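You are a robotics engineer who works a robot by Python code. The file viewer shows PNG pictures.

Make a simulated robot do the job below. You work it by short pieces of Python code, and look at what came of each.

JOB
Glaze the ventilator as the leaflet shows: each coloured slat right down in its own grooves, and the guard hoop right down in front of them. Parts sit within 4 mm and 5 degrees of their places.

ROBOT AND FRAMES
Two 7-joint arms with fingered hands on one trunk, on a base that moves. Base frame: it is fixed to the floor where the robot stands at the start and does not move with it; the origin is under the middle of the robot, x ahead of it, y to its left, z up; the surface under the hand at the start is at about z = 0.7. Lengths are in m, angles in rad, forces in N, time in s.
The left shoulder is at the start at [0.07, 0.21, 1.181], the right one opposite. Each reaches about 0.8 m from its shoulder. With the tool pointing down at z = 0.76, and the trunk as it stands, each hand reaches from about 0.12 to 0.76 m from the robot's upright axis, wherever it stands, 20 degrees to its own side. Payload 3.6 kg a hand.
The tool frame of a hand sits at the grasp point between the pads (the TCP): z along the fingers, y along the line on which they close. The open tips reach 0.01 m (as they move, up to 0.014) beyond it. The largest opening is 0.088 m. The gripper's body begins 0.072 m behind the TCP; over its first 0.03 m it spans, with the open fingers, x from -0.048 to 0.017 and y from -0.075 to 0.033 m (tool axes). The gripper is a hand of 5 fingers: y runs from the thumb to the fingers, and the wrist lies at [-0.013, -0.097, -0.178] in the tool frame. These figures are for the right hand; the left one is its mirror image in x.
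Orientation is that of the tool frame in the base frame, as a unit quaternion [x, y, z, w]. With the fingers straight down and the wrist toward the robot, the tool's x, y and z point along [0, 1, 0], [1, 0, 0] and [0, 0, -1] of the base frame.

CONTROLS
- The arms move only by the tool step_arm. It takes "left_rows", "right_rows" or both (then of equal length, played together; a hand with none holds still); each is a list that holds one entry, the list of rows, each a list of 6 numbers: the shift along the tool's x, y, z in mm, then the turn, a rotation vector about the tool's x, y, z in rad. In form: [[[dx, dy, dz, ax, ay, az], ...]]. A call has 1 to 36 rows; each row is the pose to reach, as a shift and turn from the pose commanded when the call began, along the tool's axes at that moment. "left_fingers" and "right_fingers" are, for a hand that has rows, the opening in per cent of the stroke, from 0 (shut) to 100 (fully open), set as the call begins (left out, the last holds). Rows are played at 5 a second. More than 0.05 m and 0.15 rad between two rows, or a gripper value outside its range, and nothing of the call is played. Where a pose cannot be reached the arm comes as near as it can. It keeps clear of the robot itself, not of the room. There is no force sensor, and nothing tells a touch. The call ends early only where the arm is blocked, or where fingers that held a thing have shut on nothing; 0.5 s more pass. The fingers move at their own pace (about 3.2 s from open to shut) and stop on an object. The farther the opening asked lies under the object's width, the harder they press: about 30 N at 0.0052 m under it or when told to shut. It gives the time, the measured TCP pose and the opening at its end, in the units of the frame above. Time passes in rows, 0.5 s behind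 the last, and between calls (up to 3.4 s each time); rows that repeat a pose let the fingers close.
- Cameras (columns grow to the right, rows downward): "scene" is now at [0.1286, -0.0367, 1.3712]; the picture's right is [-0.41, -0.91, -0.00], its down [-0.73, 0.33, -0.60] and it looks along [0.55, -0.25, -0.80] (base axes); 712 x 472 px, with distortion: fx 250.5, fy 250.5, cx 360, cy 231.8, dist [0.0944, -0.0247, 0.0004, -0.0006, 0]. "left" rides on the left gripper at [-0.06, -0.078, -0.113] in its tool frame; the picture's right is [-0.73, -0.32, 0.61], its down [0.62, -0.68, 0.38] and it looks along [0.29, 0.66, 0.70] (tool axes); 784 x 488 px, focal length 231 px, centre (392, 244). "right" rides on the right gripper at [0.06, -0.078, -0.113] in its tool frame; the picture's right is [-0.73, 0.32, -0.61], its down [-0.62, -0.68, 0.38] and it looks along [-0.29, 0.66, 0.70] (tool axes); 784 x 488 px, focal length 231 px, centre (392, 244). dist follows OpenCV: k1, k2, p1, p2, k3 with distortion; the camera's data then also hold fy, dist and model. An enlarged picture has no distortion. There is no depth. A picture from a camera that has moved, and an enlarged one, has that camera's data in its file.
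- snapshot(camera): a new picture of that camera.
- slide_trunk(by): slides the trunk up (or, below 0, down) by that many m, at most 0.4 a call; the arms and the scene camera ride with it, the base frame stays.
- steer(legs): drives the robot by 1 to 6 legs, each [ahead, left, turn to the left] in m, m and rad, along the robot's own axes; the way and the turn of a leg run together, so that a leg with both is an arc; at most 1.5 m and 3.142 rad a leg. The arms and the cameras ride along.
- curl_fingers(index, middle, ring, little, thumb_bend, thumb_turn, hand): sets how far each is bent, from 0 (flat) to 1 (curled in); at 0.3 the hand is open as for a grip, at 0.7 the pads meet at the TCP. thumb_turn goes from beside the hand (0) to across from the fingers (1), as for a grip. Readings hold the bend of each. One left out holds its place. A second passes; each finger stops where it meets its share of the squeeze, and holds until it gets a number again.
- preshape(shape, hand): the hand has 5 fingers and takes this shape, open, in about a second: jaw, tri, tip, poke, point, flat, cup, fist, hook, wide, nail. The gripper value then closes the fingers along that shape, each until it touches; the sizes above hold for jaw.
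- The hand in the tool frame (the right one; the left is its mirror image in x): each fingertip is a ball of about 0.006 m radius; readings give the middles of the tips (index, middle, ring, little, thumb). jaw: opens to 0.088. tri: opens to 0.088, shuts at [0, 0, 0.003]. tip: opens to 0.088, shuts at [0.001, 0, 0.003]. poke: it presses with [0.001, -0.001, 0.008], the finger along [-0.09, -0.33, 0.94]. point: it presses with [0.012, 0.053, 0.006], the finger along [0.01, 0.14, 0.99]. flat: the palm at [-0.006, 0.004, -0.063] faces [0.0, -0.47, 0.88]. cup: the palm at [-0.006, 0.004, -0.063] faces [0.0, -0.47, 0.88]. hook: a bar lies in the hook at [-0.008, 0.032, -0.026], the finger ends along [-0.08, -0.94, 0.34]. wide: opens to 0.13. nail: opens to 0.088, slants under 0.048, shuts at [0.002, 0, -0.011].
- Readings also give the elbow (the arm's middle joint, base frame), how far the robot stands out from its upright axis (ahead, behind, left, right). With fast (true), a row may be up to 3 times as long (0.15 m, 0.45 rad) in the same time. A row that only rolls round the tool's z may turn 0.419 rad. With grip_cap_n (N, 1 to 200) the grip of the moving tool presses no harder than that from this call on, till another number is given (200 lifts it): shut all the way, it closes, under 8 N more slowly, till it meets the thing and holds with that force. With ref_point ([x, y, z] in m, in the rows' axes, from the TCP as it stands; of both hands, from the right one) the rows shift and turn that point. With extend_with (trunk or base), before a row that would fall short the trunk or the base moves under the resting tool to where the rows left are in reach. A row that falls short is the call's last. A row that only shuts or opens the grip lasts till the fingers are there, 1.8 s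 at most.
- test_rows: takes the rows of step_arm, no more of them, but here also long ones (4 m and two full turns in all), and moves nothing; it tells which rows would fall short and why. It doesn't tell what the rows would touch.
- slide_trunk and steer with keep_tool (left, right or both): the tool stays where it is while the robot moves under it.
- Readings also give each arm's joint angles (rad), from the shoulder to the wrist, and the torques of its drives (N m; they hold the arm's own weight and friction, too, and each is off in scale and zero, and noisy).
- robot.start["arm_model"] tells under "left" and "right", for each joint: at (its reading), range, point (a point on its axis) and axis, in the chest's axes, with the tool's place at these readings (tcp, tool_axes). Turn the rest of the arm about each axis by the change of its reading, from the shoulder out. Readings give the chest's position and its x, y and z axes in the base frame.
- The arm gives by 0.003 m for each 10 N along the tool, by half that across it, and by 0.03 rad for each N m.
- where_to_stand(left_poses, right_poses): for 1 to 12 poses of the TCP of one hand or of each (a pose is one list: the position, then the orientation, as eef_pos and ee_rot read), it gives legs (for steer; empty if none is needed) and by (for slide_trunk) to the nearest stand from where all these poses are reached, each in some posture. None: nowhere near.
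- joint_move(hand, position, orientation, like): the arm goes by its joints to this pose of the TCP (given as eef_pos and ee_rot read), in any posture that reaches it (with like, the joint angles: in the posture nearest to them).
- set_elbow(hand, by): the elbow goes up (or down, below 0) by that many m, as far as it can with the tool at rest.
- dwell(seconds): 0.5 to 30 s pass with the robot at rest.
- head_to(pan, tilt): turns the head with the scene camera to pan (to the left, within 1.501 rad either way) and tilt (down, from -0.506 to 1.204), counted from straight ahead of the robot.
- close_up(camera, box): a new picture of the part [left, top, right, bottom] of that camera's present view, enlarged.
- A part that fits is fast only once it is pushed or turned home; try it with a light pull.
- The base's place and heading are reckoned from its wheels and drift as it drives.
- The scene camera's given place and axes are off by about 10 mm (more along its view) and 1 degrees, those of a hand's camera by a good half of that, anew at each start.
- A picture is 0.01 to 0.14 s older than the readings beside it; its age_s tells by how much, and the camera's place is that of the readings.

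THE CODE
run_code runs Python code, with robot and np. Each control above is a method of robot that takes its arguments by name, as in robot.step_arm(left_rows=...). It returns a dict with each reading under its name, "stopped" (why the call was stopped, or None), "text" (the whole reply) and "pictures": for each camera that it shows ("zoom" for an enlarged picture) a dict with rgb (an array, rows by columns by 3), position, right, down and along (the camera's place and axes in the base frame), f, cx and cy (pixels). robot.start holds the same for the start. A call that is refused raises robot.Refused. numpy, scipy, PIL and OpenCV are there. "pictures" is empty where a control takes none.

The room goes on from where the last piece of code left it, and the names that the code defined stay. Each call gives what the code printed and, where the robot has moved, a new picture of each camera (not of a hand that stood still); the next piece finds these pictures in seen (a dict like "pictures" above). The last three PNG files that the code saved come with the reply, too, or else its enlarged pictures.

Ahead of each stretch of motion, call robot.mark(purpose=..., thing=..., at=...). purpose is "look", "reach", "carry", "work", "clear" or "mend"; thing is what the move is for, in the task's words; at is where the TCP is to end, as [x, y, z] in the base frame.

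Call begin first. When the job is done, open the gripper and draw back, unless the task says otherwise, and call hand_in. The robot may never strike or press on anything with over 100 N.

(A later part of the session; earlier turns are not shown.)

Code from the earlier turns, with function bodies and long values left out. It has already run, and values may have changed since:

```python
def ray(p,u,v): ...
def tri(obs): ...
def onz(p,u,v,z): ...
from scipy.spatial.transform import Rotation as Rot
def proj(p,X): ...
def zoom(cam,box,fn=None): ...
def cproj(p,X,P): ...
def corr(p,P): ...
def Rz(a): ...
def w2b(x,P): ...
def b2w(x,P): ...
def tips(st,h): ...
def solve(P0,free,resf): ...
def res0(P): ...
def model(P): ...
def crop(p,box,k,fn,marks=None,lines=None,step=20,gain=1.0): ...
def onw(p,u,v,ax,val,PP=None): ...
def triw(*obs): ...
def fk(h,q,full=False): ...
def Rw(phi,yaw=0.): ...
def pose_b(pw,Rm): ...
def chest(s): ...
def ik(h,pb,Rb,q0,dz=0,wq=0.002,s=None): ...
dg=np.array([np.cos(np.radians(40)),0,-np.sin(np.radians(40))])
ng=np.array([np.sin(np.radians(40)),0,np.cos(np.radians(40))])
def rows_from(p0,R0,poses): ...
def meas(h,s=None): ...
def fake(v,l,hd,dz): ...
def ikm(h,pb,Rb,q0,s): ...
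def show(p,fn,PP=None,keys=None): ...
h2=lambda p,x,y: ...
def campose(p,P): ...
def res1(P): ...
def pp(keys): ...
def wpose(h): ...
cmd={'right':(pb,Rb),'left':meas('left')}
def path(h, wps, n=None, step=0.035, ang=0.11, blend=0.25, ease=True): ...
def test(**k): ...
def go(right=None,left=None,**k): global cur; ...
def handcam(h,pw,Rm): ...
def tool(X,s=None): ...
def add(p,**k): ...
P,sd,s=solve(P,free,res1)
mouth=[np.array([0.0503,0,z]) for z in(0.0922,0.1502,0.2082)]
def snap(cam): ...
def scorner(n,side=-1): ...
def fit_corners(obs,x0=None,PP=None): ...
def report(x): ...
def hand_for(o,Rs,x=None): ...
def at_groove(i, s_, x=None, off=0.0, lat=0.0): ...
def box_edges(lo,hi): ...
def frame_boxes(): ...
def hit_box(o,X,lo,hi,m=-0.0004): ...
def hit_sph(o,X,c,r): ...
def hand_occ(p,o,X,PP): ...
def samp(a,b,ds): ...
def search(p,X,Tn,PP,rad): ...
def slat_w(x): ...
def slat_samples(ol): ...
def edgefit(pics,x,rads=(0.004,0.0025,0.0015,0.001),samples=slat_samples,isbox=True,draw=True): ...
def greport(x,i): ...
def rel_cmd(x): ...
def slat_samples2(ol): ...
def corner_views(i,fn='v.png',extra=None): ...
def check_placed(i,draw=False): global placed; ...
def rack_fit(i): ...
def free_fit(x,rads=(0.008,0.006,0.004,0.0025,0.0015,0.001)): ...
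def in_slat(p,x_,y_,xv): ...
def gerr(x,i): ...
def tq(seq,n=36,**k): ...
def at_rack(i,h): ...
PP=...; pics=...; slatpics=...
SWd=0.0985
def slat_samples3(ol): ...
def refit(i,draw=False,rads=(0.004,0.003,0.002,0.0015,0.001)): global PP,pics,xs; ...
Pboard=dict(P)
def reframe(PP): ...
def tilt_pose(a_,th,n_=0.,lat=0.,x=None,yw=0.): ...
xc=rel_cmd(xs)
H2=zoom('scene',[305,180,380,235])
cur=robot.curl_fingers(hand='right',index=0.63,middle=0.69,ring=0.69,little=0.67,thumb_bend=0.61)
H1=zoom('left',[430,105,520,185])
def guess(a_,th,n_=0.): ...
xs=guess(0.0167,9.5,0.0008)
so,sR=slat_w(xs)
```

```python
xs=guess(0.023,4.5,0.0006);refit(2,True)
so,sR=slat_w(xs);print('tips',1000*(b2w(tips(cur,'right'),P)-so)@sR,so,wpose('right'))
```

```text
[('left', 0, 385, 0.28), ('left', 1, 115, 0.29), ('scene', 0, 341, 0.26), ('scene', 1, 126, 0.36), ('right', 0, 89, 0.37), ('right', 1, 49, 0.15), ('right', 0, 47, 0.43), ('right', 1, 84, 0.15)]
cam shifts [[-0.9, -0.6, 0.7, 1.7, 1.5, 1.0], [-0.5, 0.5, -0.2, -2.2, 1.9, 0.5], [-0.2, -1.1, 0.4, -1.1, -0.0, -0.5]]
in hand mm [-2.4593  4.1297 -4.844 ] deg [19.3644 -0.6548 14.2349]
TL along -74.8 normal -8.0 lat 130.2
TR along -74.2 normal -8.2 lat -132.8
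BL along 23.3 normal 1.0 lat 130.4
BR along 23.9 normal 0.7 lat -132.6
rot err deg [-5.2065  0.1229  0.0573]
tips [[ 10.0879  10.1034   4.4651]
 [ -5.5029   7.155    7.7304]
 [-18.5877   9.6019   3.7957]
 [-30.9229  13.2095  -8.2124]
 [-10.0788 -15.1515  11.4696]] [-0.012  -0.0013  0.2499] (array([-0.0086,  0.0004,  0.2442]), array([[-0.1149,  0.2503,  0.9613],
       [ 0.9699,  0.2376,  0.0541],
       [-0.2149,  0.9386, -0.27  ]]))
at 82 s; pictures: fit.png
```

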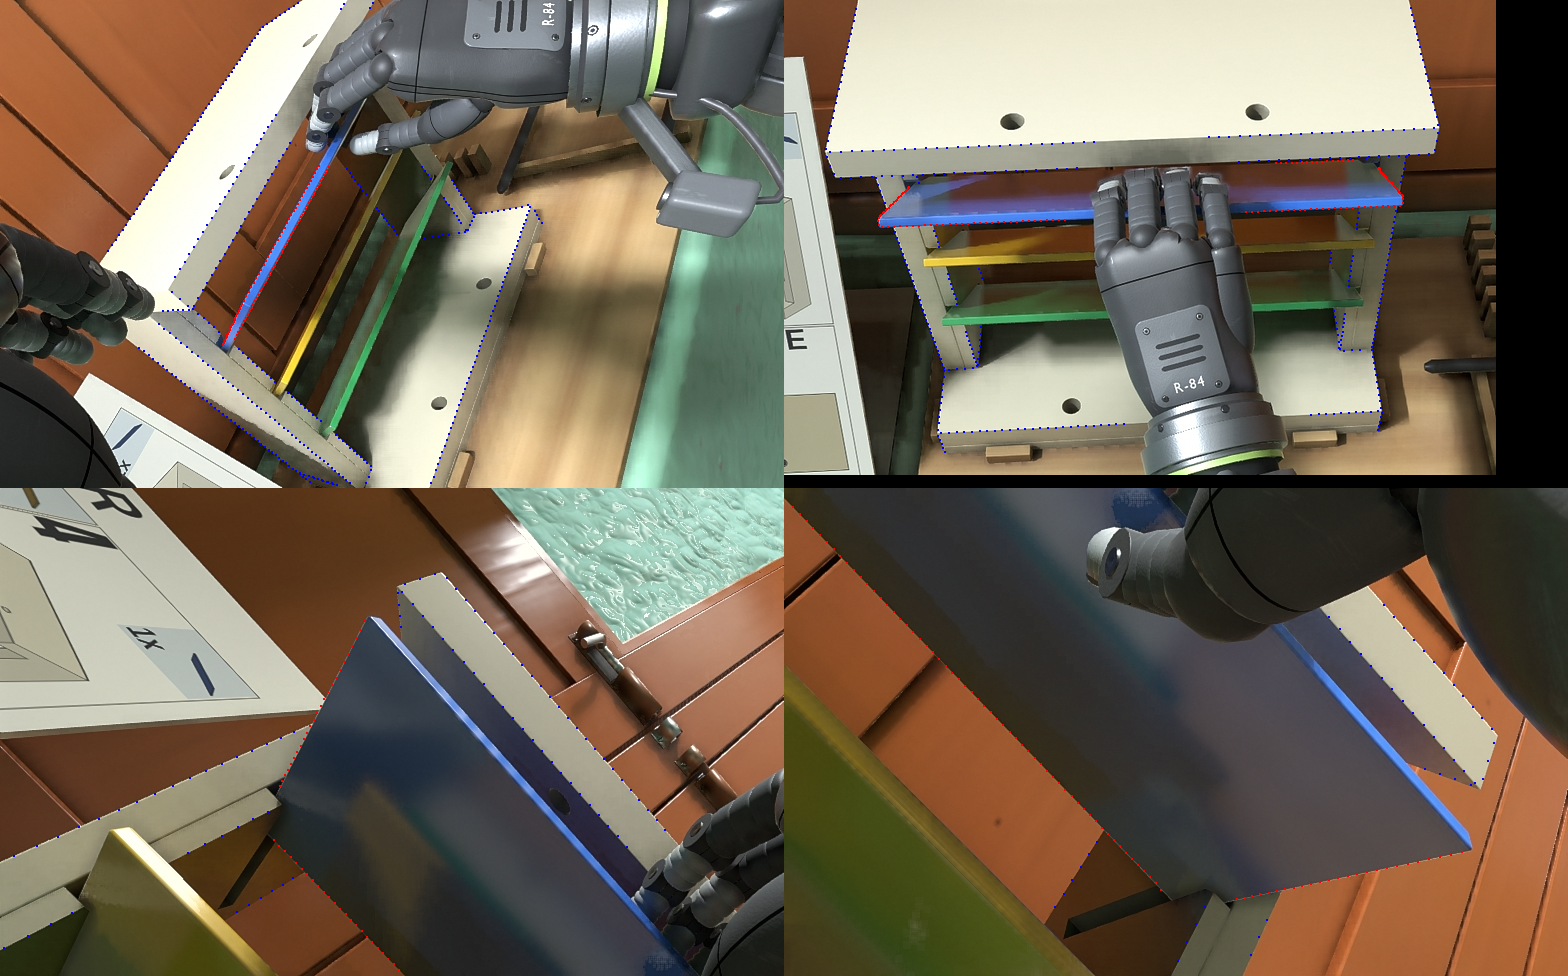

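```python
def cmdw(h='right'): return b2w(cmd[h][0],P),Rz(-P['yaw'])@cmd[h][1]
pc,Rc_=cmdw();u_,m_=Rw(55.2)[:,2],Rw(55.2)[:,1]
go(right=[pose_b(pc-u_*a_+m_*b_,Rc_) for a_,b_ in((0.003,0.001),(0.008,0.002),(0.016,0.0025),(0.025,0.002))])
xs=guess(0.0236,5.2,0.0008);refit(2,True)
so,sR=slat_w(xs);print('tips',1000*(b2w(tips(cur,'right'),P)-so)@sR,so)
```

```text
right at [-0.0274  0.001   0.2575] err mm [ 0.8758 -1.1332 -1.9308] rot [ 0.0055 -0.0036  0.0002] w 0.0169 q [0.084, 0.569, -0.838, 2.124, -1.456, -1.103, 1.351] tq [4.83, 2.8, 3.09, 4.84, -0.58, 0.0, 0.03]
tips [[0.005, 0.0143, 0.0032], [-0.0085, 0.0073, 0.0028], [-0.0224, 0.0068, -0.0003], [-0.0359, 0.0115, -0.0099], [-0.0082, -0.0159, 0.0005]] [0.63, 0.7, 0.69, 0.66, 0.61, 1.0]
t 83.7 stopped None chest [0.0799, 0.1698, 1.1795]
[('left', 0, 410, 0.3), ('left', 1, 132, 0.37), ('scene', 0, 342, 0.27), ('scene', 1, 108, 0.46), ('right', 0, 92, 0.45), ('right', 1, 44, 0.22), ('right', 0, 52, 0.44), ('right', 1, 79, 0.13)]
cam shifts [[-0.8, -0.6, 0.8, 1.8, 1.6, 1.2], [-0.9, 0.4, -0.1, -0.8, 1.4, 0.1], [-0.2, -1.1, 0.4, -1.0, 0.0, -0.5]]
in hand mm [-2.4517 -3.4505 17.0584] deg [19.616  -0.8013 14.1592]
TL along -74.6 normal -7.5 lat 130.3
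TR along -74.2 normal -7.8 lat -132.7
BL along 23.6 normal 1.0 lat 130.4
BR along 24.0 normal 0.7 lat -132.6
rot err deg [-4.9356  0.0846  0.0574]
tips [[ 10.6765   9.8057 -18.7756]
 [ -4.1005   6.5579 -17.1941]
 [-17.8711   8.4436 -20.3384]
 [-30.3779  12.827  -31.3323]
 [ -9.4462 -15.4376 -11.6045]] [-0.0116 -0.0012  0.2502]
at 84 s; pictures: scene, right, fit.png
```

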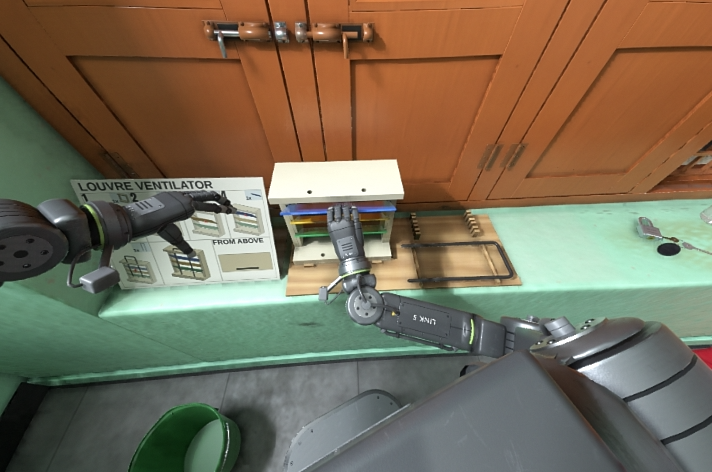

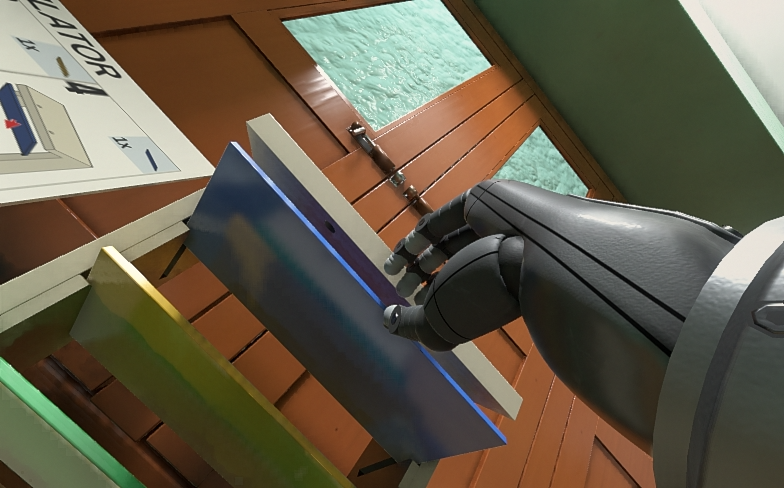

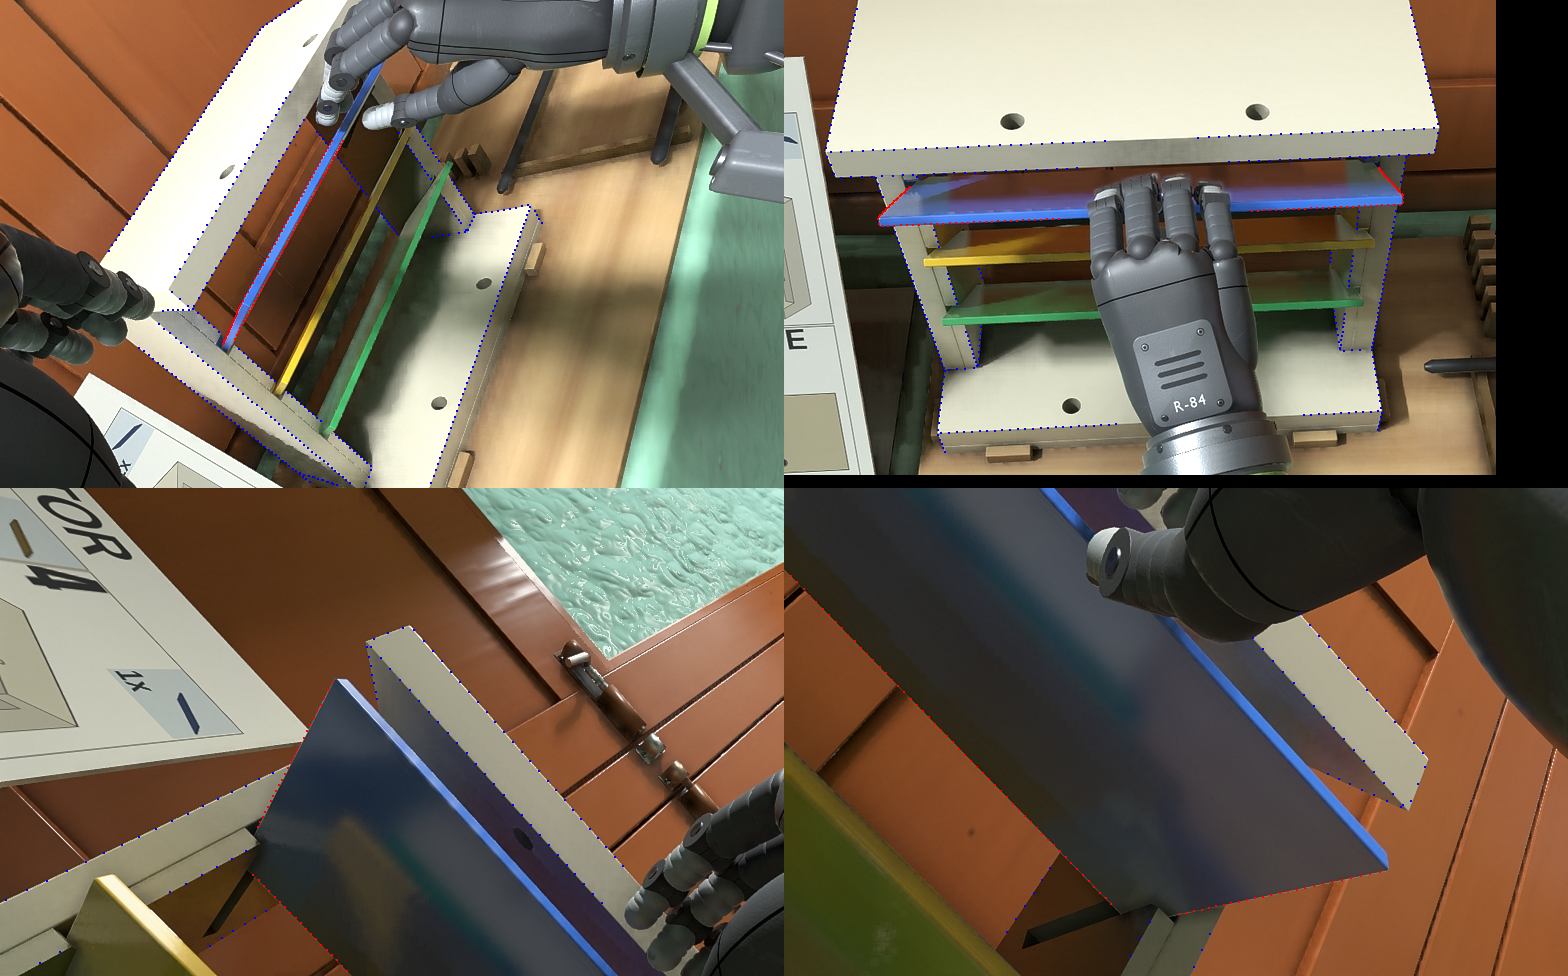

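```python
def push_pose(a_,tip,gap=0.,n_=-0.0015,dlt=np.zeros(3)):
    th=np.degrees(0.00136/(a_-0.008))*np.clip((0.062-a_)/0.02,0,1);Rs=Rw(50+th)
    lead=mouth[2]+a_*dg+(-0.0006+np.radians(th)*(a_-0.008))*ng+[0,-0.001,0]
    return lead-Rs[:,2]*(SWd+0.006+gap)+Rs[:,1]*n_-Rpush@tip+dlt,Rpush
Rpush=Rc_.copy();tip=np.array([-0.002,0.0305,0.0035])
robot.mark(purpose='work',thing='blue slat',at=pose_b(*push_pose(0.073,tip))[0].tolist())
pt=path('right',[push_pose(0.0238,tip,0.008)],n=7)
r=test(right=pt+[pose_b(*push_pose(a_,tip)) for a_ in(0.024,0.04,0.06,0.074)])
if 'every row is in reach' in r['text']:
    go(right=pt,right_fingers=55)
    xs=guess(0.0238,5,0.0008);refit(2)
    so,sR=slat_w(xs);print('tips',1000*(b2w(tips(cur,'right'),P)-so)@sR,so)
    H1=zoom('left',[430,105,520,185]);H1['id']='tleft';crop(H1,(0,0,784,488),2,'b.png',step=50,gain=1.3,marks=cproj(H1,tips(cur,'right'),PP))
    zoom('right',[330,180,470,300],'c.png');
```

```text
every row is in reach
right fingertips at the last pose, as now bent (base frame): [[0.607, 0.0, 0.921], [0.601, -0.015, 0.917], [0.595, -0.027, 0.921], [0.585, -0.036, 0.931], [0.593, -0.016, 0.897]]
right at [-0.0357 -0.0066  0.2274] err mm [-0.4763  0.0131 -1.455 ] rot [ 0.0055 -0.0036  0.0002] w 0.047 q [0.042, 0.583, -0.86, 2.058, -1.545, -1.127, 1.463] tq [4.44, 2.62, 2.6, 4.4, -0.69, -0.17, 0.11]
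tips [[0.0045, 0.0298, 0.003], [-0.0096, 0.0295, 0.0028], [-0.0235, 0.0297, 0.0005], [-0.035, 0.0322, -0.0112], [0.0004, -0.0312, 0.0029]] [0.48, 0.48, 0.49, 0.48, 0.5, 1.0]
t 85.6 stopped None chest [0.0799, 0.1698, 1.1795]
[('left', 0, 443, 0.27), ('left', 1, 137, 0.44), ('scene', 0, 362, 0.24), ('scene', 1, 136, 0.35), ('right', 0, 100, 0.4), ('right', 1, 56, 0.1), ('right', 0, 43, 0.47), ('right', 1, 79, 0.1)]
cam shifts [[-1.0, -0.5, 0.9, 1.9, 2.0, 0.8], [-1.3, 0.4, 0.4, -0.4, 8.1, -0.7], [-0.2, -0.9, 0.4, -0.9, 0.0, -0.4]]
in hand mm [-2.6254 28.7162 17.0867] deg [19.5432 -0.6944 14.2049]
TL along -75.1 normal -7.5 lat 130.1
TR along -74.2 normal -7.8 lat -132.9
BL along 23.0 normal 1.1 lat 130.4
BR along 24.0 normal 0.7 lat -132.6
rot err deg [-4.9938  0.206   0.0785]
tips [[  6.4151  -5.383  -13.4257]
 [ -7.3392  -2.301  -13.936 ]
 [-20.8924   0.4965 -16.5861]
 [-32.0719   1.7121 -28.7898]
 [-12.1202 -60.0778   6.6427]] [-0.0118 -0.0014  0.2503]
at 86 s; pictures: scene, right, b.png, c.png
```

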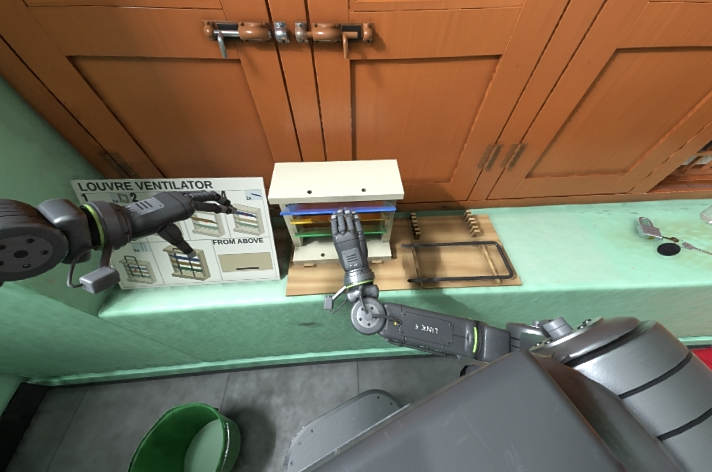

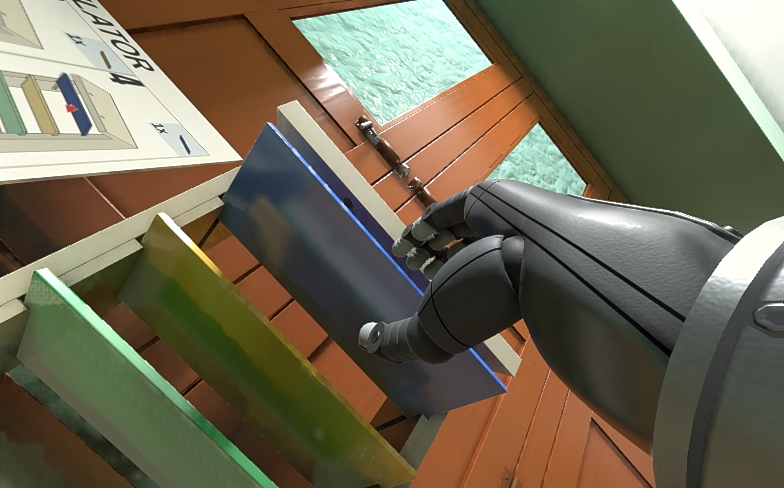

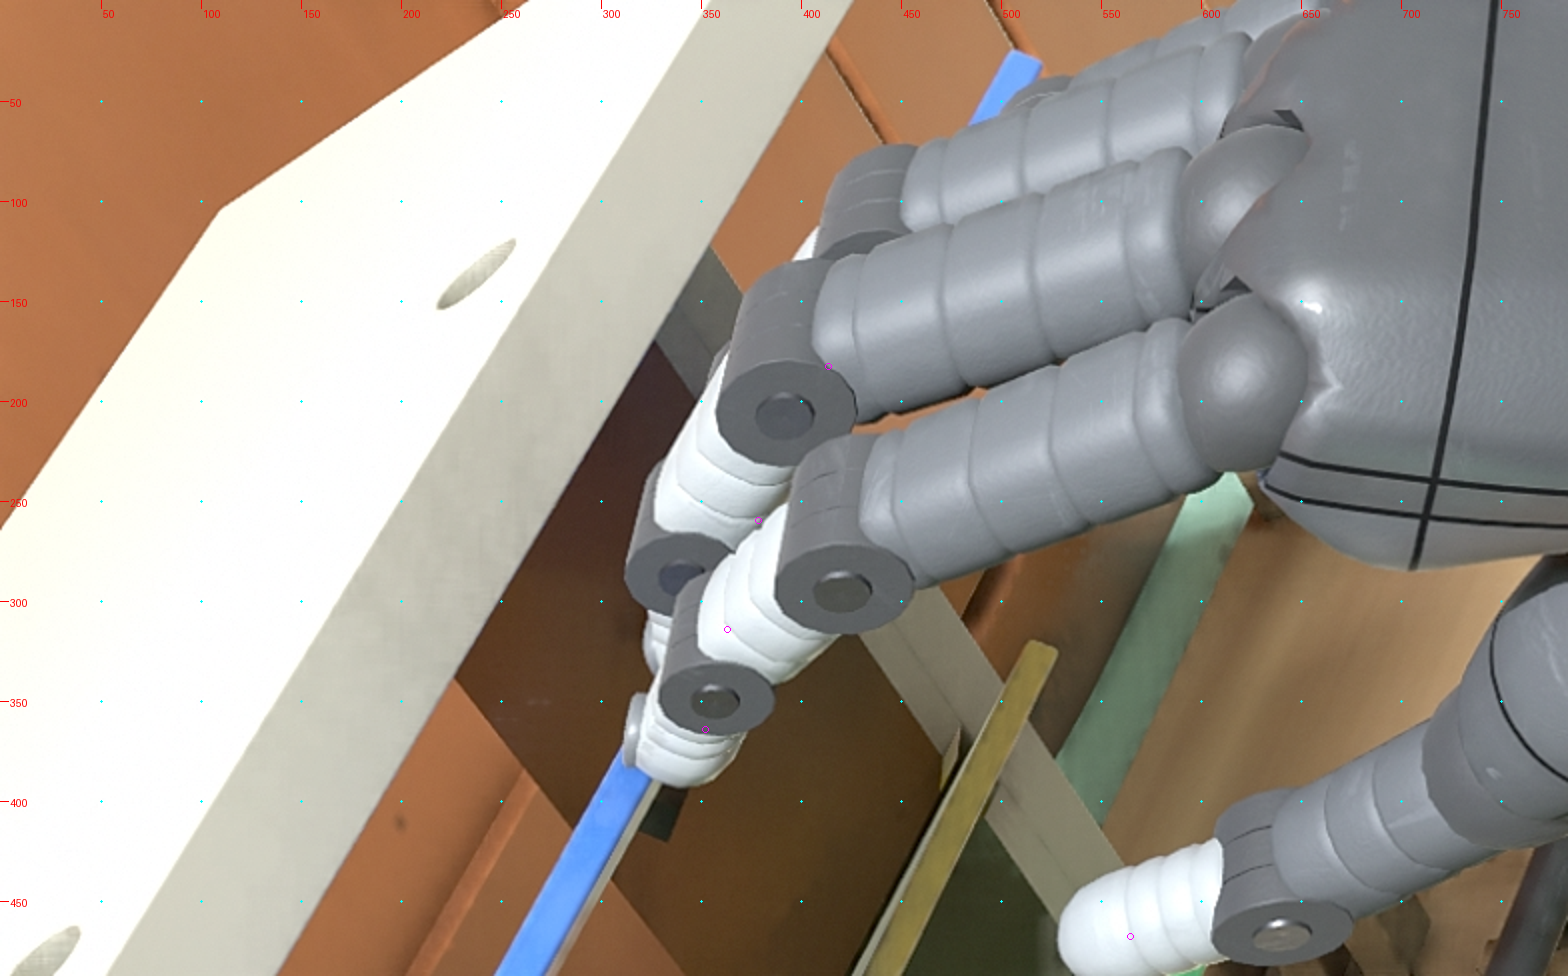

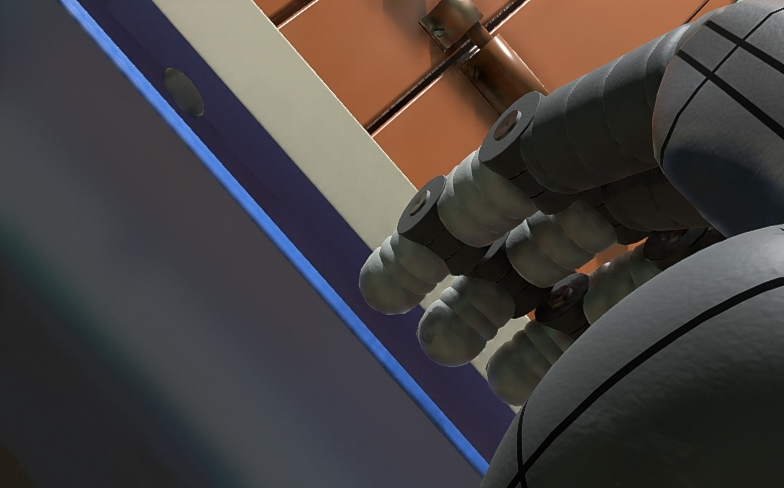

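```python
pt=[pose_b(*push_pose(a_,tip,g_,n_=-0.0005)) for a_,g_ in((0.0238,0.004),(0.0238,0.0),(0.026,0),(0.029,0),(0.033,0),(0.038,0),(0.044,0),(0.05,0))]
go(right=pt)
zoom('left',[400,120,580,300],'a.png');zoom('scene',[270,170,410,270],'b.png');
```

```text
right at [-0.0028 -0.007   0.2132] err mm [ 1.4585 -0.4113 -0.2022] rot [ 0.0041 -0.0029 -0.0009] w 0.0481 q [0.105, 0.583, -0.853, 1.946, -1.527, -1.105, 1.548] tq [6.07, 2.21, 3.22, 4.24, -0.55, -0.08, 0.1]
tips [[0.0045, 0.0298, 0.003], [-0.0096, 0.0295, 0.0028], [-0.0235, 0.0297, 0.0005], [-0.035, 0.0322, -0.0112], [0.0004, -0.0312, 0.0029]] [0.48, 0.48, 0.48, 0.48, 0.48, 1.0]
t 87.6 stopped None chest [0.0801, 0.1697, 1.18]
at 88 s; pictures: scene, right, a.png, b.png
```

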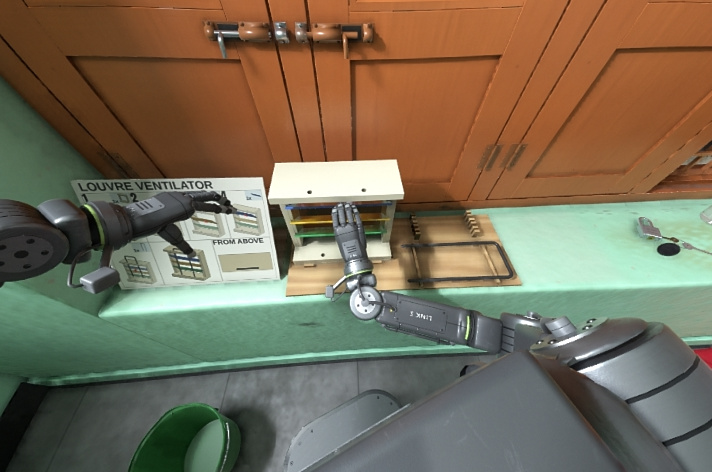

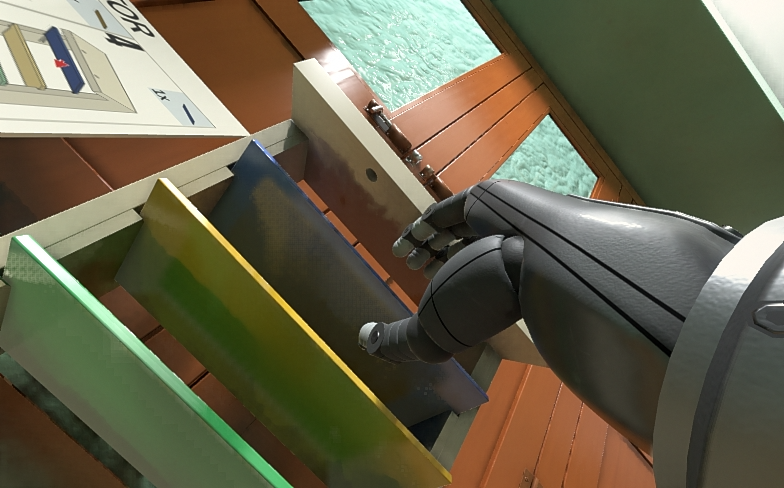

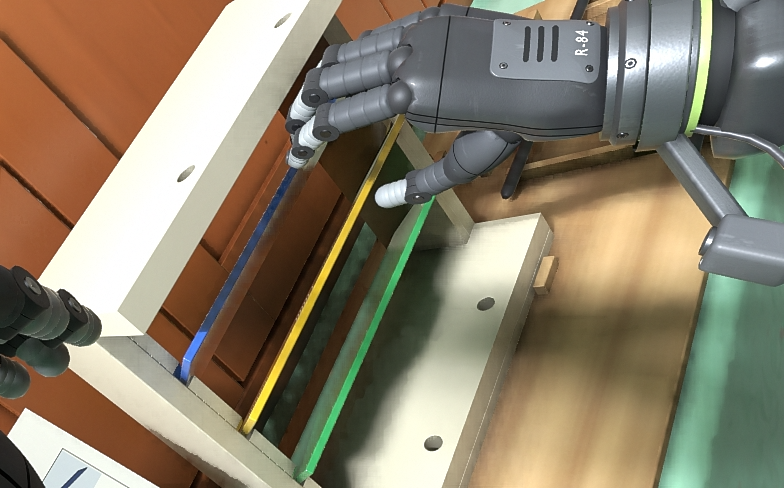

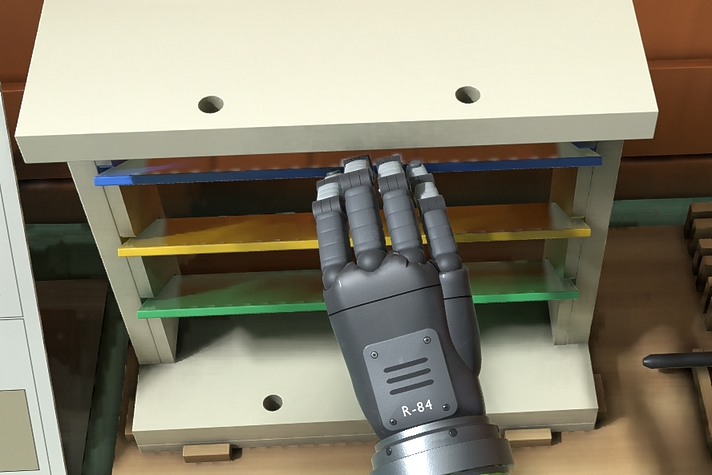

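```python
placed=[(mouth[i]+(0.0727-SWd)*dg-0.0006*ng,Rw(50)) for i in range(3)]
def check_placed(i,draw=False,pf=None):
    global placed,pics,PP
    keep=placed;placed=[q for k,q in enumerate(keep) if k!=i]
    p0,R0=wpose('right');x=np.r_[R0.T@(keep[i][0]-p0),Rot.from_matrix(R0.T@keep[i][1]).as_rotvec()]
    try:
        pics=(pf or slatpics)();x,PP=edgefit(pics,x,rads=(0.003,0.002,0.0015,0.001),samples=slat_samples2,draw=draw);greport(x,i)
    finally: placed=keep
check_placed(2,True);reframe(PP);check_placed(1);check_placed(0);corner_views(2,extra=0.06*dg)
```

```text
[('left', 0, 407, 0.21), ('left', 1, 166, 0.29), ('scene', 0, 385, 0.18), ('scene', 1, 150, 0.42), ('right', 0, 156, 0.2), ('right', 1, 93, 0.54), ('right', 0, 40, 0.19), ('right', 1, 47, 0.58)]
cam shifts [[-1.0, -0.9, 0.8, 0.9, 2.1, 0.3], [-0.4, 0.7, -0.4, -1.0, -0.3, 0.5], [-0.0, -0.6, 0.4, -0.6, -0.2, -1.1]]
in hand mm [-0.8156 20.0825 28.7707] deg [24.602  -0.177  14.2047]
TL along -26.0 normal -0.6 lat 130.0
TR along -26.0 normal -0.7 lat -133.0
BL along 72.5 normal -0.8 lat 130.0
BR along 72.5 normal -0.9 lat -133.0
rot err deg [ 0.1172 -0.0102  0.013 ]
frame moved [ 0.7641 -0.2164  0.    ] 0.18016076539164022
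[('left', 0, 407, 0.29), ('left', 1, 201, 0.53), ('scene', 0, 384, 0.16), ('scene', 1, 176, 0.41), ('right', 0, 155, 0.2), ('right', 1, 80, 0.23), ('right', 0, 40, 0.14), ('right', 1, 144, 0.12)]
cam shifts [[-0.9, -0.7, 0.7, 1.6, 1.5, 0.9], [-0.5, 0.6, -0.3, -1.5, -0.3, 0.2], [-0.3, -1.3, 0.6, -1.6, 0.1, -0.7]]
in hand mm [ 11.5869 -34.2099  44.6213] deg [24.7132 -0.1785 14.2872]
TL along -26.0 normal -0.3 lat 130.0
TR along -26.0 normal -0.7 lat -133.0
BL along 72.5 normal -0.7 lat 130.0
BR along 72.5 normal -1.1 lat -133.0
rot err deg [0.2286 0.012  0.0784]
[('left', 0, 409, 0.21), ('left', 1, 241, 0.2), ('scene', 0, 384, 0.15), ('scene', 1, 164, 0.2), ('right', 0, 155, 0.23), ('right', 1, 14, 0.29), ('right', 0, 40, 0.1), ('right', 1, 11, 0.11)]
cam shifts [[-1.1, -0.8, 0.9, 1.3, 2.1, 0.6], [-0.5, 0.5, -0.2, -1.7, -0.2, 0.2], [-0.3, -0.9, 0.5, -1.0, 0.1, -0.7]]
in hand mm [ 25.6964 -88.1375  60.4491] deg [24.4    -0.1211 14.2746]
TL along -26.3 normal -0.3 lat 131.8
TR along -25.8 normal -0.6 lat -131.2
BL along 72.2 normal -0.2 lat 132.0
BR along 72.7 normal -0.4 lat -131.0
rot err deg [-0.0747  0.1026  0.0492]
at 88 s; pictures: fit.png, v.png
```

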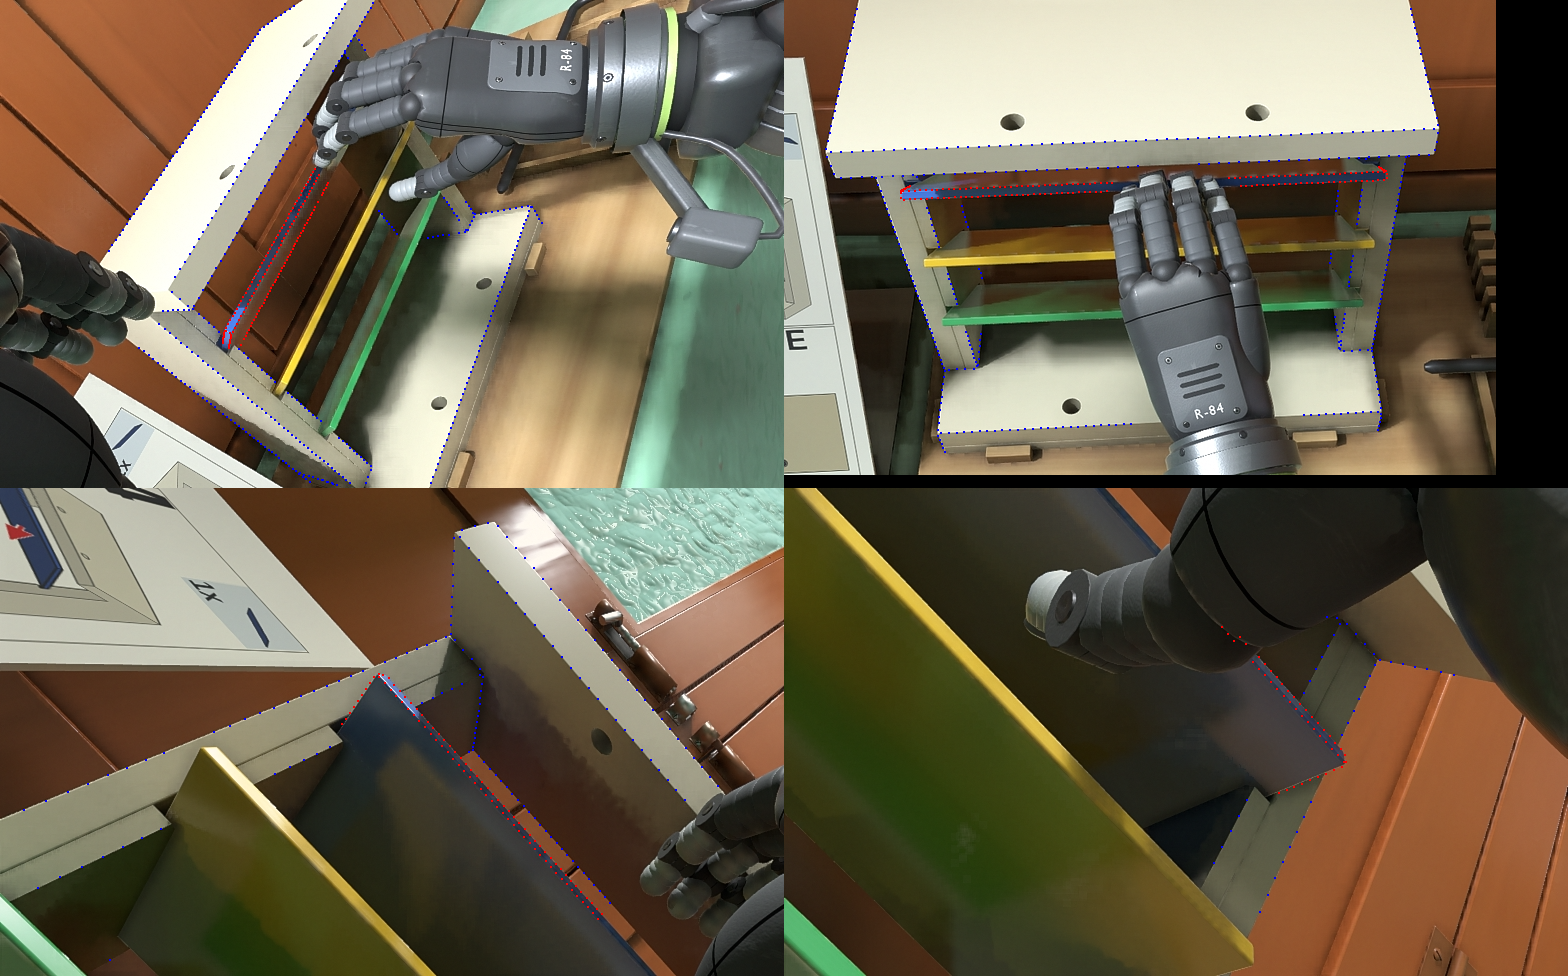

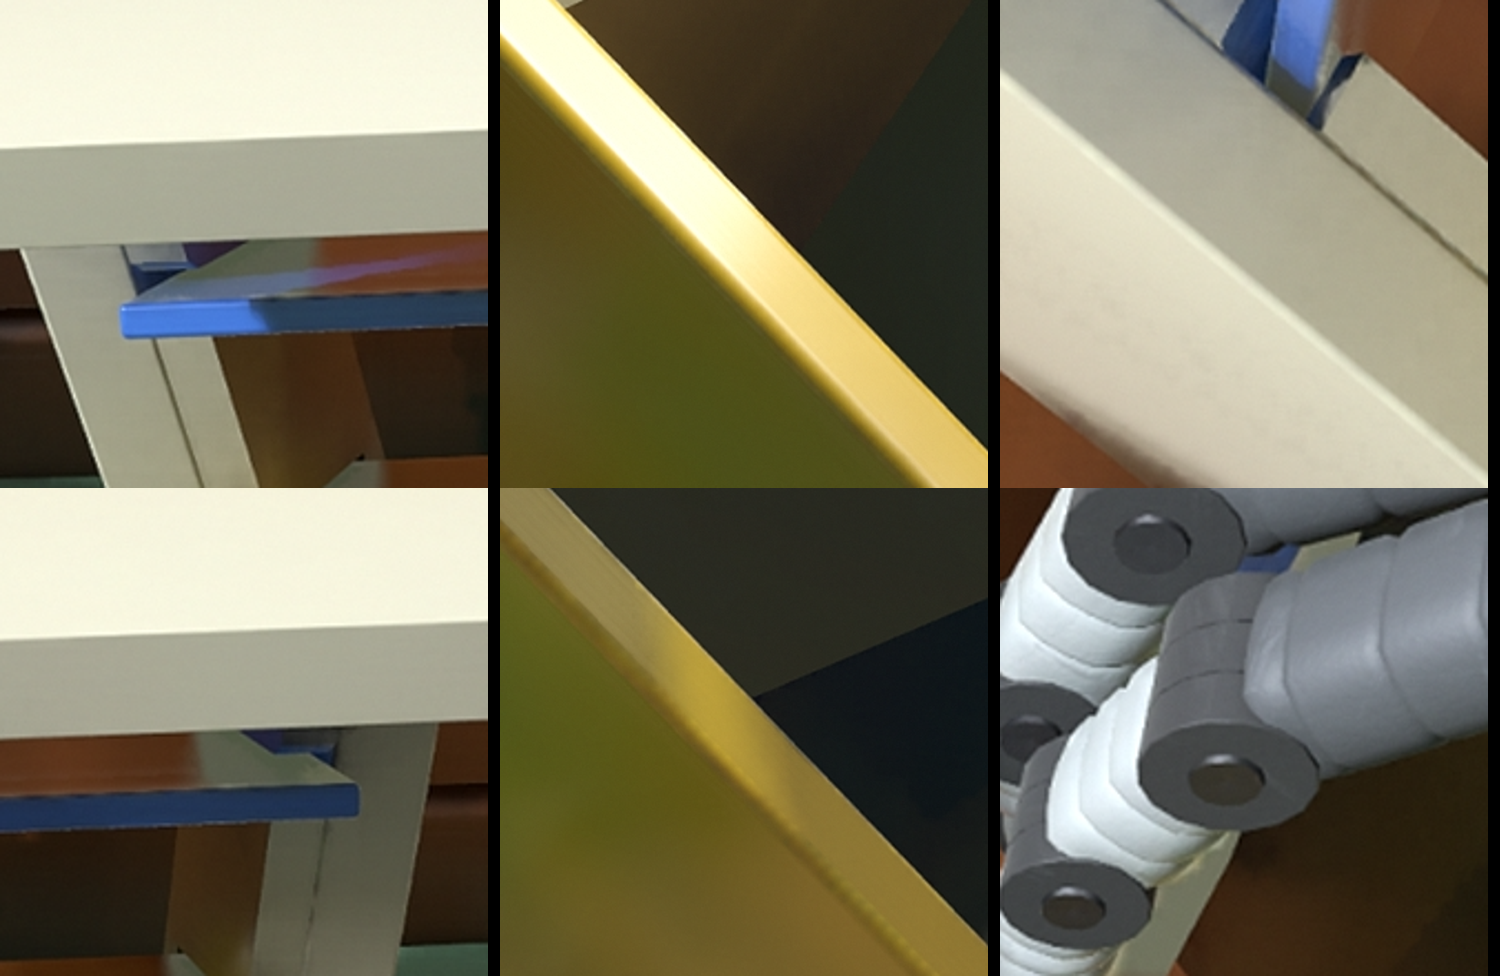

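```python
HL,HW,HR=0.302,0.06,0.005
def hoop_samples(ol):
    Xs=[];Ts=[]
    for a,b in(([HW,0,0.022],[HW,0,HL-0.012]),([-HW,0,0.022],[-HW,0,HL-0.012]),([-0.04,0,0],[0.04,0,0])):
        X,Tn=samp(np.array(a,float),np.array(b,float),0.004 if a[2] else 0.002);n=np.cross(Tn,X-ol);n/=np.linalg.norm(n,axis=1)[:,None]
        Xs+=[X+HR*n,X-HR*n];Ts+=[Tn,Tn]
    return np.concatenate(Xs),np.concatenate(Ts)
def to_x(o,Rm):
    p0,R0=wpose('right');return np.r_[R0.T@(np.array(o)-p0),Rot.from_matrix(R0.T@Rm).as_rotvec()]
Rh0=Rz(Pboard['yaw']-P['yaw'])@Rw(-90,-90);oh0=b2w(w2b([-0.018,-0.487,0.0153],Pboard),P)
pics=[zoom('left',[470,70,650,260]),zoom('scene',[370,215,525,300])]
xh,PP=edgefit(pics,to_x(oh0,Rh0),samples=hoop_samples,isbox=False);oh,Rh=slat_w(xh);print(oh0,oh,Rh,oh+Rh@[HW,0,HL],oh+Rh@[-HW,0,HL])
yw=-78
app=[([-0.06,-0.02,0.215],Rw(70,5)),([-0.05,-0.15,0.19],Rw(30,-15)),([-0.02,-0.40,0.13],Rw(5,-60)),([oh[0],oh[1],0.045],Rw(0,yw))]
def arc(th): return ([oh[0],oh[1]+0.29*(1-np.cos(np.radians(th))),0.011+0.296*np.sin(np.radians(th))],Rw(0,yw))
print(tq(app,n=20))
for ph in(0,15,25):
    up=[(arc(t)[0],Rw(ph*t/90,yw)) for t in(0,30,60,90)]
    print(ph,tq(app+up),'|',tq(app+up+[([-0.02,-0.2,0.40],Rw(ph,yw)),([0.016,0,0.40],Rw(22,15)),([0.016,0,0.085],Rw(22,15))]))
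```

```text
[('left', 0, 225, 0.14), ('left', 1, 105, 0.33), ('scene', 0, 96, 0.26), ('scene', 1, 343, 0.29)]
cam shifts [[-0.4, -2.1, 0.8, -0.5, 1.0, 1.0], [-0.5, -0.2, -0.1, -0.0, 0.5, -0.6]]
[-0.0203 -0.4867  0.0153] [-0.0197 -0.4866  0.0153] [[ 1.      0.0029  0.0034]
 [-0.0034 -0.0016  1.    ]
 [ 0.0029 -1.     -0.0016]] [ 0.0413 -0.1848  0.015 ] [-0.0787 -0.1844  0.0146]
every row is in reach
0 right hand would fall short: row 30, 31, 32, 33, 34, 35, 36 (row 30: the arm would meet the robot's body; short by 0.023 m and 0.0 rad; another posture of the arm reaches the last pose; with extend_with the robot looks for a place from which the rows are in re | right hand would fall short: row 18, 19, 20, 21, 22, 23, 24, 25, 26, 27, 28, 29, 30, 31, 32, 33, 34, 35, 36 (row 18: the arm would meet the robot's body; short by 0.039 m and 0.0 rad; another posture of the arm reaches the last pose; with extend_with the robot
15 right hand would fall short: row 29, 30, 31, 32, 33, 34, 35, 36 (row 29: the arm would meet the robot's body; short by 0.012 m and 0.0 rad; no clear posture reaches the last pose from here; it does with the base 0.0 m ahead and 0.1 to the left; it does with th | right hand would fall short: row 18, 19, 20, 21, 22, 23, 24, 25, 26, 27, 28, 29, 30, 31, 32, 33, 34, 35, 36 (row 18: the arm would meet the robot's body; short by 0.05 m and 0.017 rad; another posture of the arm reaches the last pose; with extend_with the robo
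25 right hand would fall short: row 29, 30, 31, 32, 33, 34, 35, 36 (row 29: the arm would meet the robot's body; short by 0.016 m and 0.017 rad; no clear posture reaches the last pose from here; it does with the base 0.0 m ahead and 0.1 to the left and the trunk  | right hand would fall short: row 18, 19, 20, 21, 22, 23, 24, 25, 26, 27, 28, 29, 30, 31, 32, 33, 34, 35, 36 (row 18: the arm would meet the robot's body; short by 0.052 m and 0.052 rad; another posture of the arm reaches the last pose; with extend_with the rob
at 88 s; pictures: scene, fit.png
```

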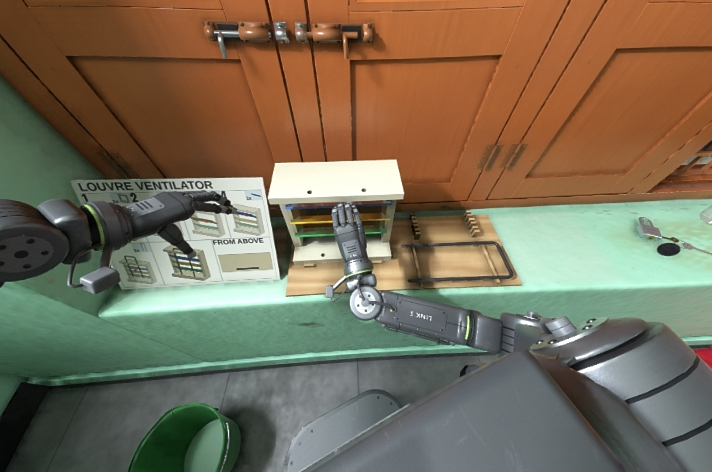

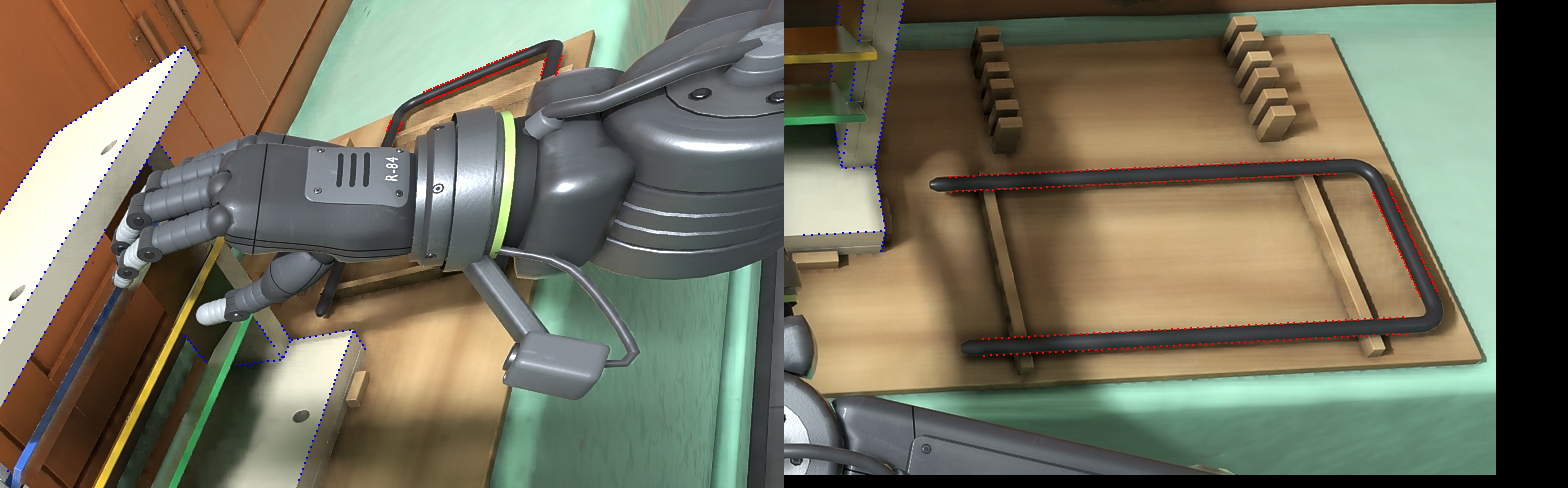

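```python
for ph in(-15,-30):
    up=[(arc(t)[0],Rw(ph*t/90,yw)) for t in(0,30,60,90)]
    print(ph,tq(app+up)[:150])
g0=([oh[0],oh[1],0.011],Rw(0,yw))
print('straight',tq(app+[g0,([oh[0],-0.487,0.18],Rw(0,yw)),([oh[0],-0.42,0.33],Rw(0,yw))])[:200])
for ph,yy in((22,15),(15,15),(30,15),(22,5),(22,25)):
    print('trunk',ph,yy,tq(app+[g0,([oh[0],-0.42,0.11],Rw(0,yw)),([-0.02,-0.36,0.22],Rw(10,-30)),([0.0,-0.27,0.39],Rw(ph,yy)),([0.016,0,0.40],Rw(ph,yy)),([0.016,0,0.085],Rw(ph,yy))]))
```

```text
-15 right hand would fall short: row 31, 32, 33, 34, 35, 36 (row 31: the arm would meet the robot's body; short by 0.015 m and 0.017 rad; another posture 
-30 right hand would fall short: row 33 (row 33: the arm would meet the robot's body; short by 0.015 m and 0.017 rad; another posture of the arm reaches t
straight every row is in reach
trunk 22 15 right hand would fall short: row 20, 21, 22, 23, 24, 25, 26, 27, 28, 29, 30, 31, 32, 33, 34, 35, 36 (row 20: the arm would meet the robot's body; short by 0.022 m and 0.157 rad; another posture of the arm reaches the last pose; with extend_with the robot looks
trunk 15 15 right hand would fall short: row 20, 21, 22, 23, 24, 25, 26, 27, 28, 29, 30, 31, 32, 33, 34, 35, 36 (row 20: the arm would meet the robot's body; short by 0.02 m and 0.14 rad; another posture of the arm reaches the last pose; with extend_with the robot looks f
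trunk 30 15 right hand would fall short: row 20, 21, 22, 23, 24, 25, 26, 27, 28, 29, 30, 31, 32, 33, 34, 35, 36 (row 20: the arm would meet the robot's body; short by 0.026 m and 0.175 rad; another posture of the arm reaches the last pose; with extend_with the robot looks
trunk 22 5 right hand would fall short: row 20, 21, 22, 23, 24, 25, 26, 27, 28, 29, 30, 31, 32, 33, 34, 35, 36 (row 20: the arm would meet the robot's body; short by 0.005 m and 0.035 rad; another posture of the arm reaches the last pose; with extend_with the robot looks
trunk 22 25 right hand would fall short: row 20, 21, 22, 23, 24, 25, 26, 27, 28, 29, 30, 31, 32, 33, 34, 35, 36 (row 20: the arm would meet the robot's body; short by 0.037 m and 0.227 rad; another posture of the arm reaches the last pose; with extend_with the robot looks
at 88 s; pictures: scene
```

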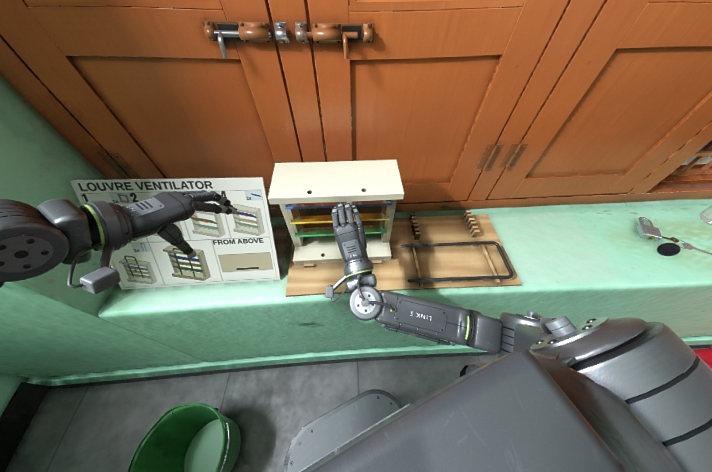

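```python
app2=[([-0.06,-0.02,0.215],Rw(70,5)),([-0.045,-0.1,0.19],Rw(40,10)),([-0.02,-0.3,0.16],Rw(8,10)),([-0.02,-0.44,0.11],Rw(0,-30)),([oh[0],oh[1],0.045],Rw(0,yw))]
for nm,ap in(('app',app),('app2',app2)):
  print(nm,tq(ap,n=22))
  for ph,yy in((22,15),(30,15)):
    for mid in([([-0.02,-0.42,0.11],Rw(0,yy)),([0.02,-0.3,0.39],Rw(10,yy))],[([-0.02,-0.42,0.11],Rw(0,yy)),([0.03,-0.4,0.39],Rw(ph,yy))],[([-0.0,-0.38,0.11],Rw(0,yy)),([-0.04,-0.1,0.14],Rw(ph,yy)),([-0.04,-0.0,0.39],Rw(ph,yy))]):
        print(nm,ph,yy,tq(ap+[g0,([oh[0],-0.42,0.11],Rw(0,yw))]+mid+[([0.016,0,0.40],Rw(ph,yy)),([0.016,0,0.085],Rw(ph,yy))]).replace('right hand would fall short: ',''))
```

```text
app every row is in reach
app 22 15 row 28, 29, 30, 31, 32, 33, 34, 35, 36 (row 28: the arm would meet the robot's body; short by 0.059 m and 0.035 rad; another posture of the arm reaches the last pose; with extend_with the robot looks for a place from which the rows
app 22 15 row 28, 29, 30, 31, 32, 33, 34, 35, 36 (row 28: the arm would meet the robot's body; short by 0.045 m and 0.0 rad; another posture of the arm reaches the last pose; with extend_with the robot looks for a place from which the rows a
app 22 15 row 24, 25, 26, 27, 28, 29, 30, 31, 32, 33, 34, 35, 36 (row 24: joint 2, 3, 6 at its end (1 is at the shoulder); short by 0.02 m and 0.035 rad; another posture of the arm reaches the last pose; with extend_with the robot looks for 
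app 30 15 row 28, 29, 30, 31, 32, 33, 34, 35, 36 (row 28: the arm would meet the robot's body; short by 0.059 m and 0.07 rad; another posture of the arm reaches the last pose; with extend_with the robot looks for a place from which the rows 
app 30 15 row 28, 29, 30, 31, 32, 33, 34, 35, 36 (row 28: the arm would meet the robot's body; short by 0.045 m and 0.0 rad; another posture of the arm reaches the last pose; with extend_with the robot looks for a place from which the rows a
app 30 15 row 23, 24, 25, 26, 27, 28, 29, 30, 31, 32, 33, 34, 35, 36 (row 23: joint 3, 6 at its end (1 is at the shoulder); short by 0.021 m and 0.052 rad; another posture of the arm reaches the last pose; with extend_with the robot looks fo
app2 every row is in reach
app2 22 15 row 34, 35, 36 (row 34: joint 1, 2 at its end (1 is at the shoulder); short by 0.032 m and 0.0 rad; another posture of the arm reaches the last pose; with extend_with the robot looks for a place from which the rows are in reach)
app2 22 15 row 34, 35, 36 (row 34: joint 1, 2 at its end (1 is at the shoulder); short by 0.027 m and 0.0 rad; another posture of the arm reaches the last pose; with extend_with the robot looks for a place from which the rows are in reach)
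app2 22 15 every row is in reach
app2 30 15 row 34, 35, 36 (row 34: joint 1, 2 at its end (1 is at the shoulder); short by 0.052 m and 0.0 rad; another posture of the arm reaches the last pose; with extend_with the robot looks for a place from which the rows are in reach)
app2 30 15 row 34, 35, 36 (row 34: joint 1, 2 at its end (1 is at the shoulder); short by 0.051 m and 0.0 rad; another posture of the arm reaches the last pose; with extend_with the robot looks for a place from which the rows are in reach)
app2 30 15 row 27, 28, 29, 30, 31, 32 (row 27: joint 4, 6 at its end (1 is at the shoulder); short by 0.008 m and 0.0 rad; another posture of the arm reaches the last pose; with extend_with the robot looks for a place from which the rows are
at 88 s; pictures: scene
```

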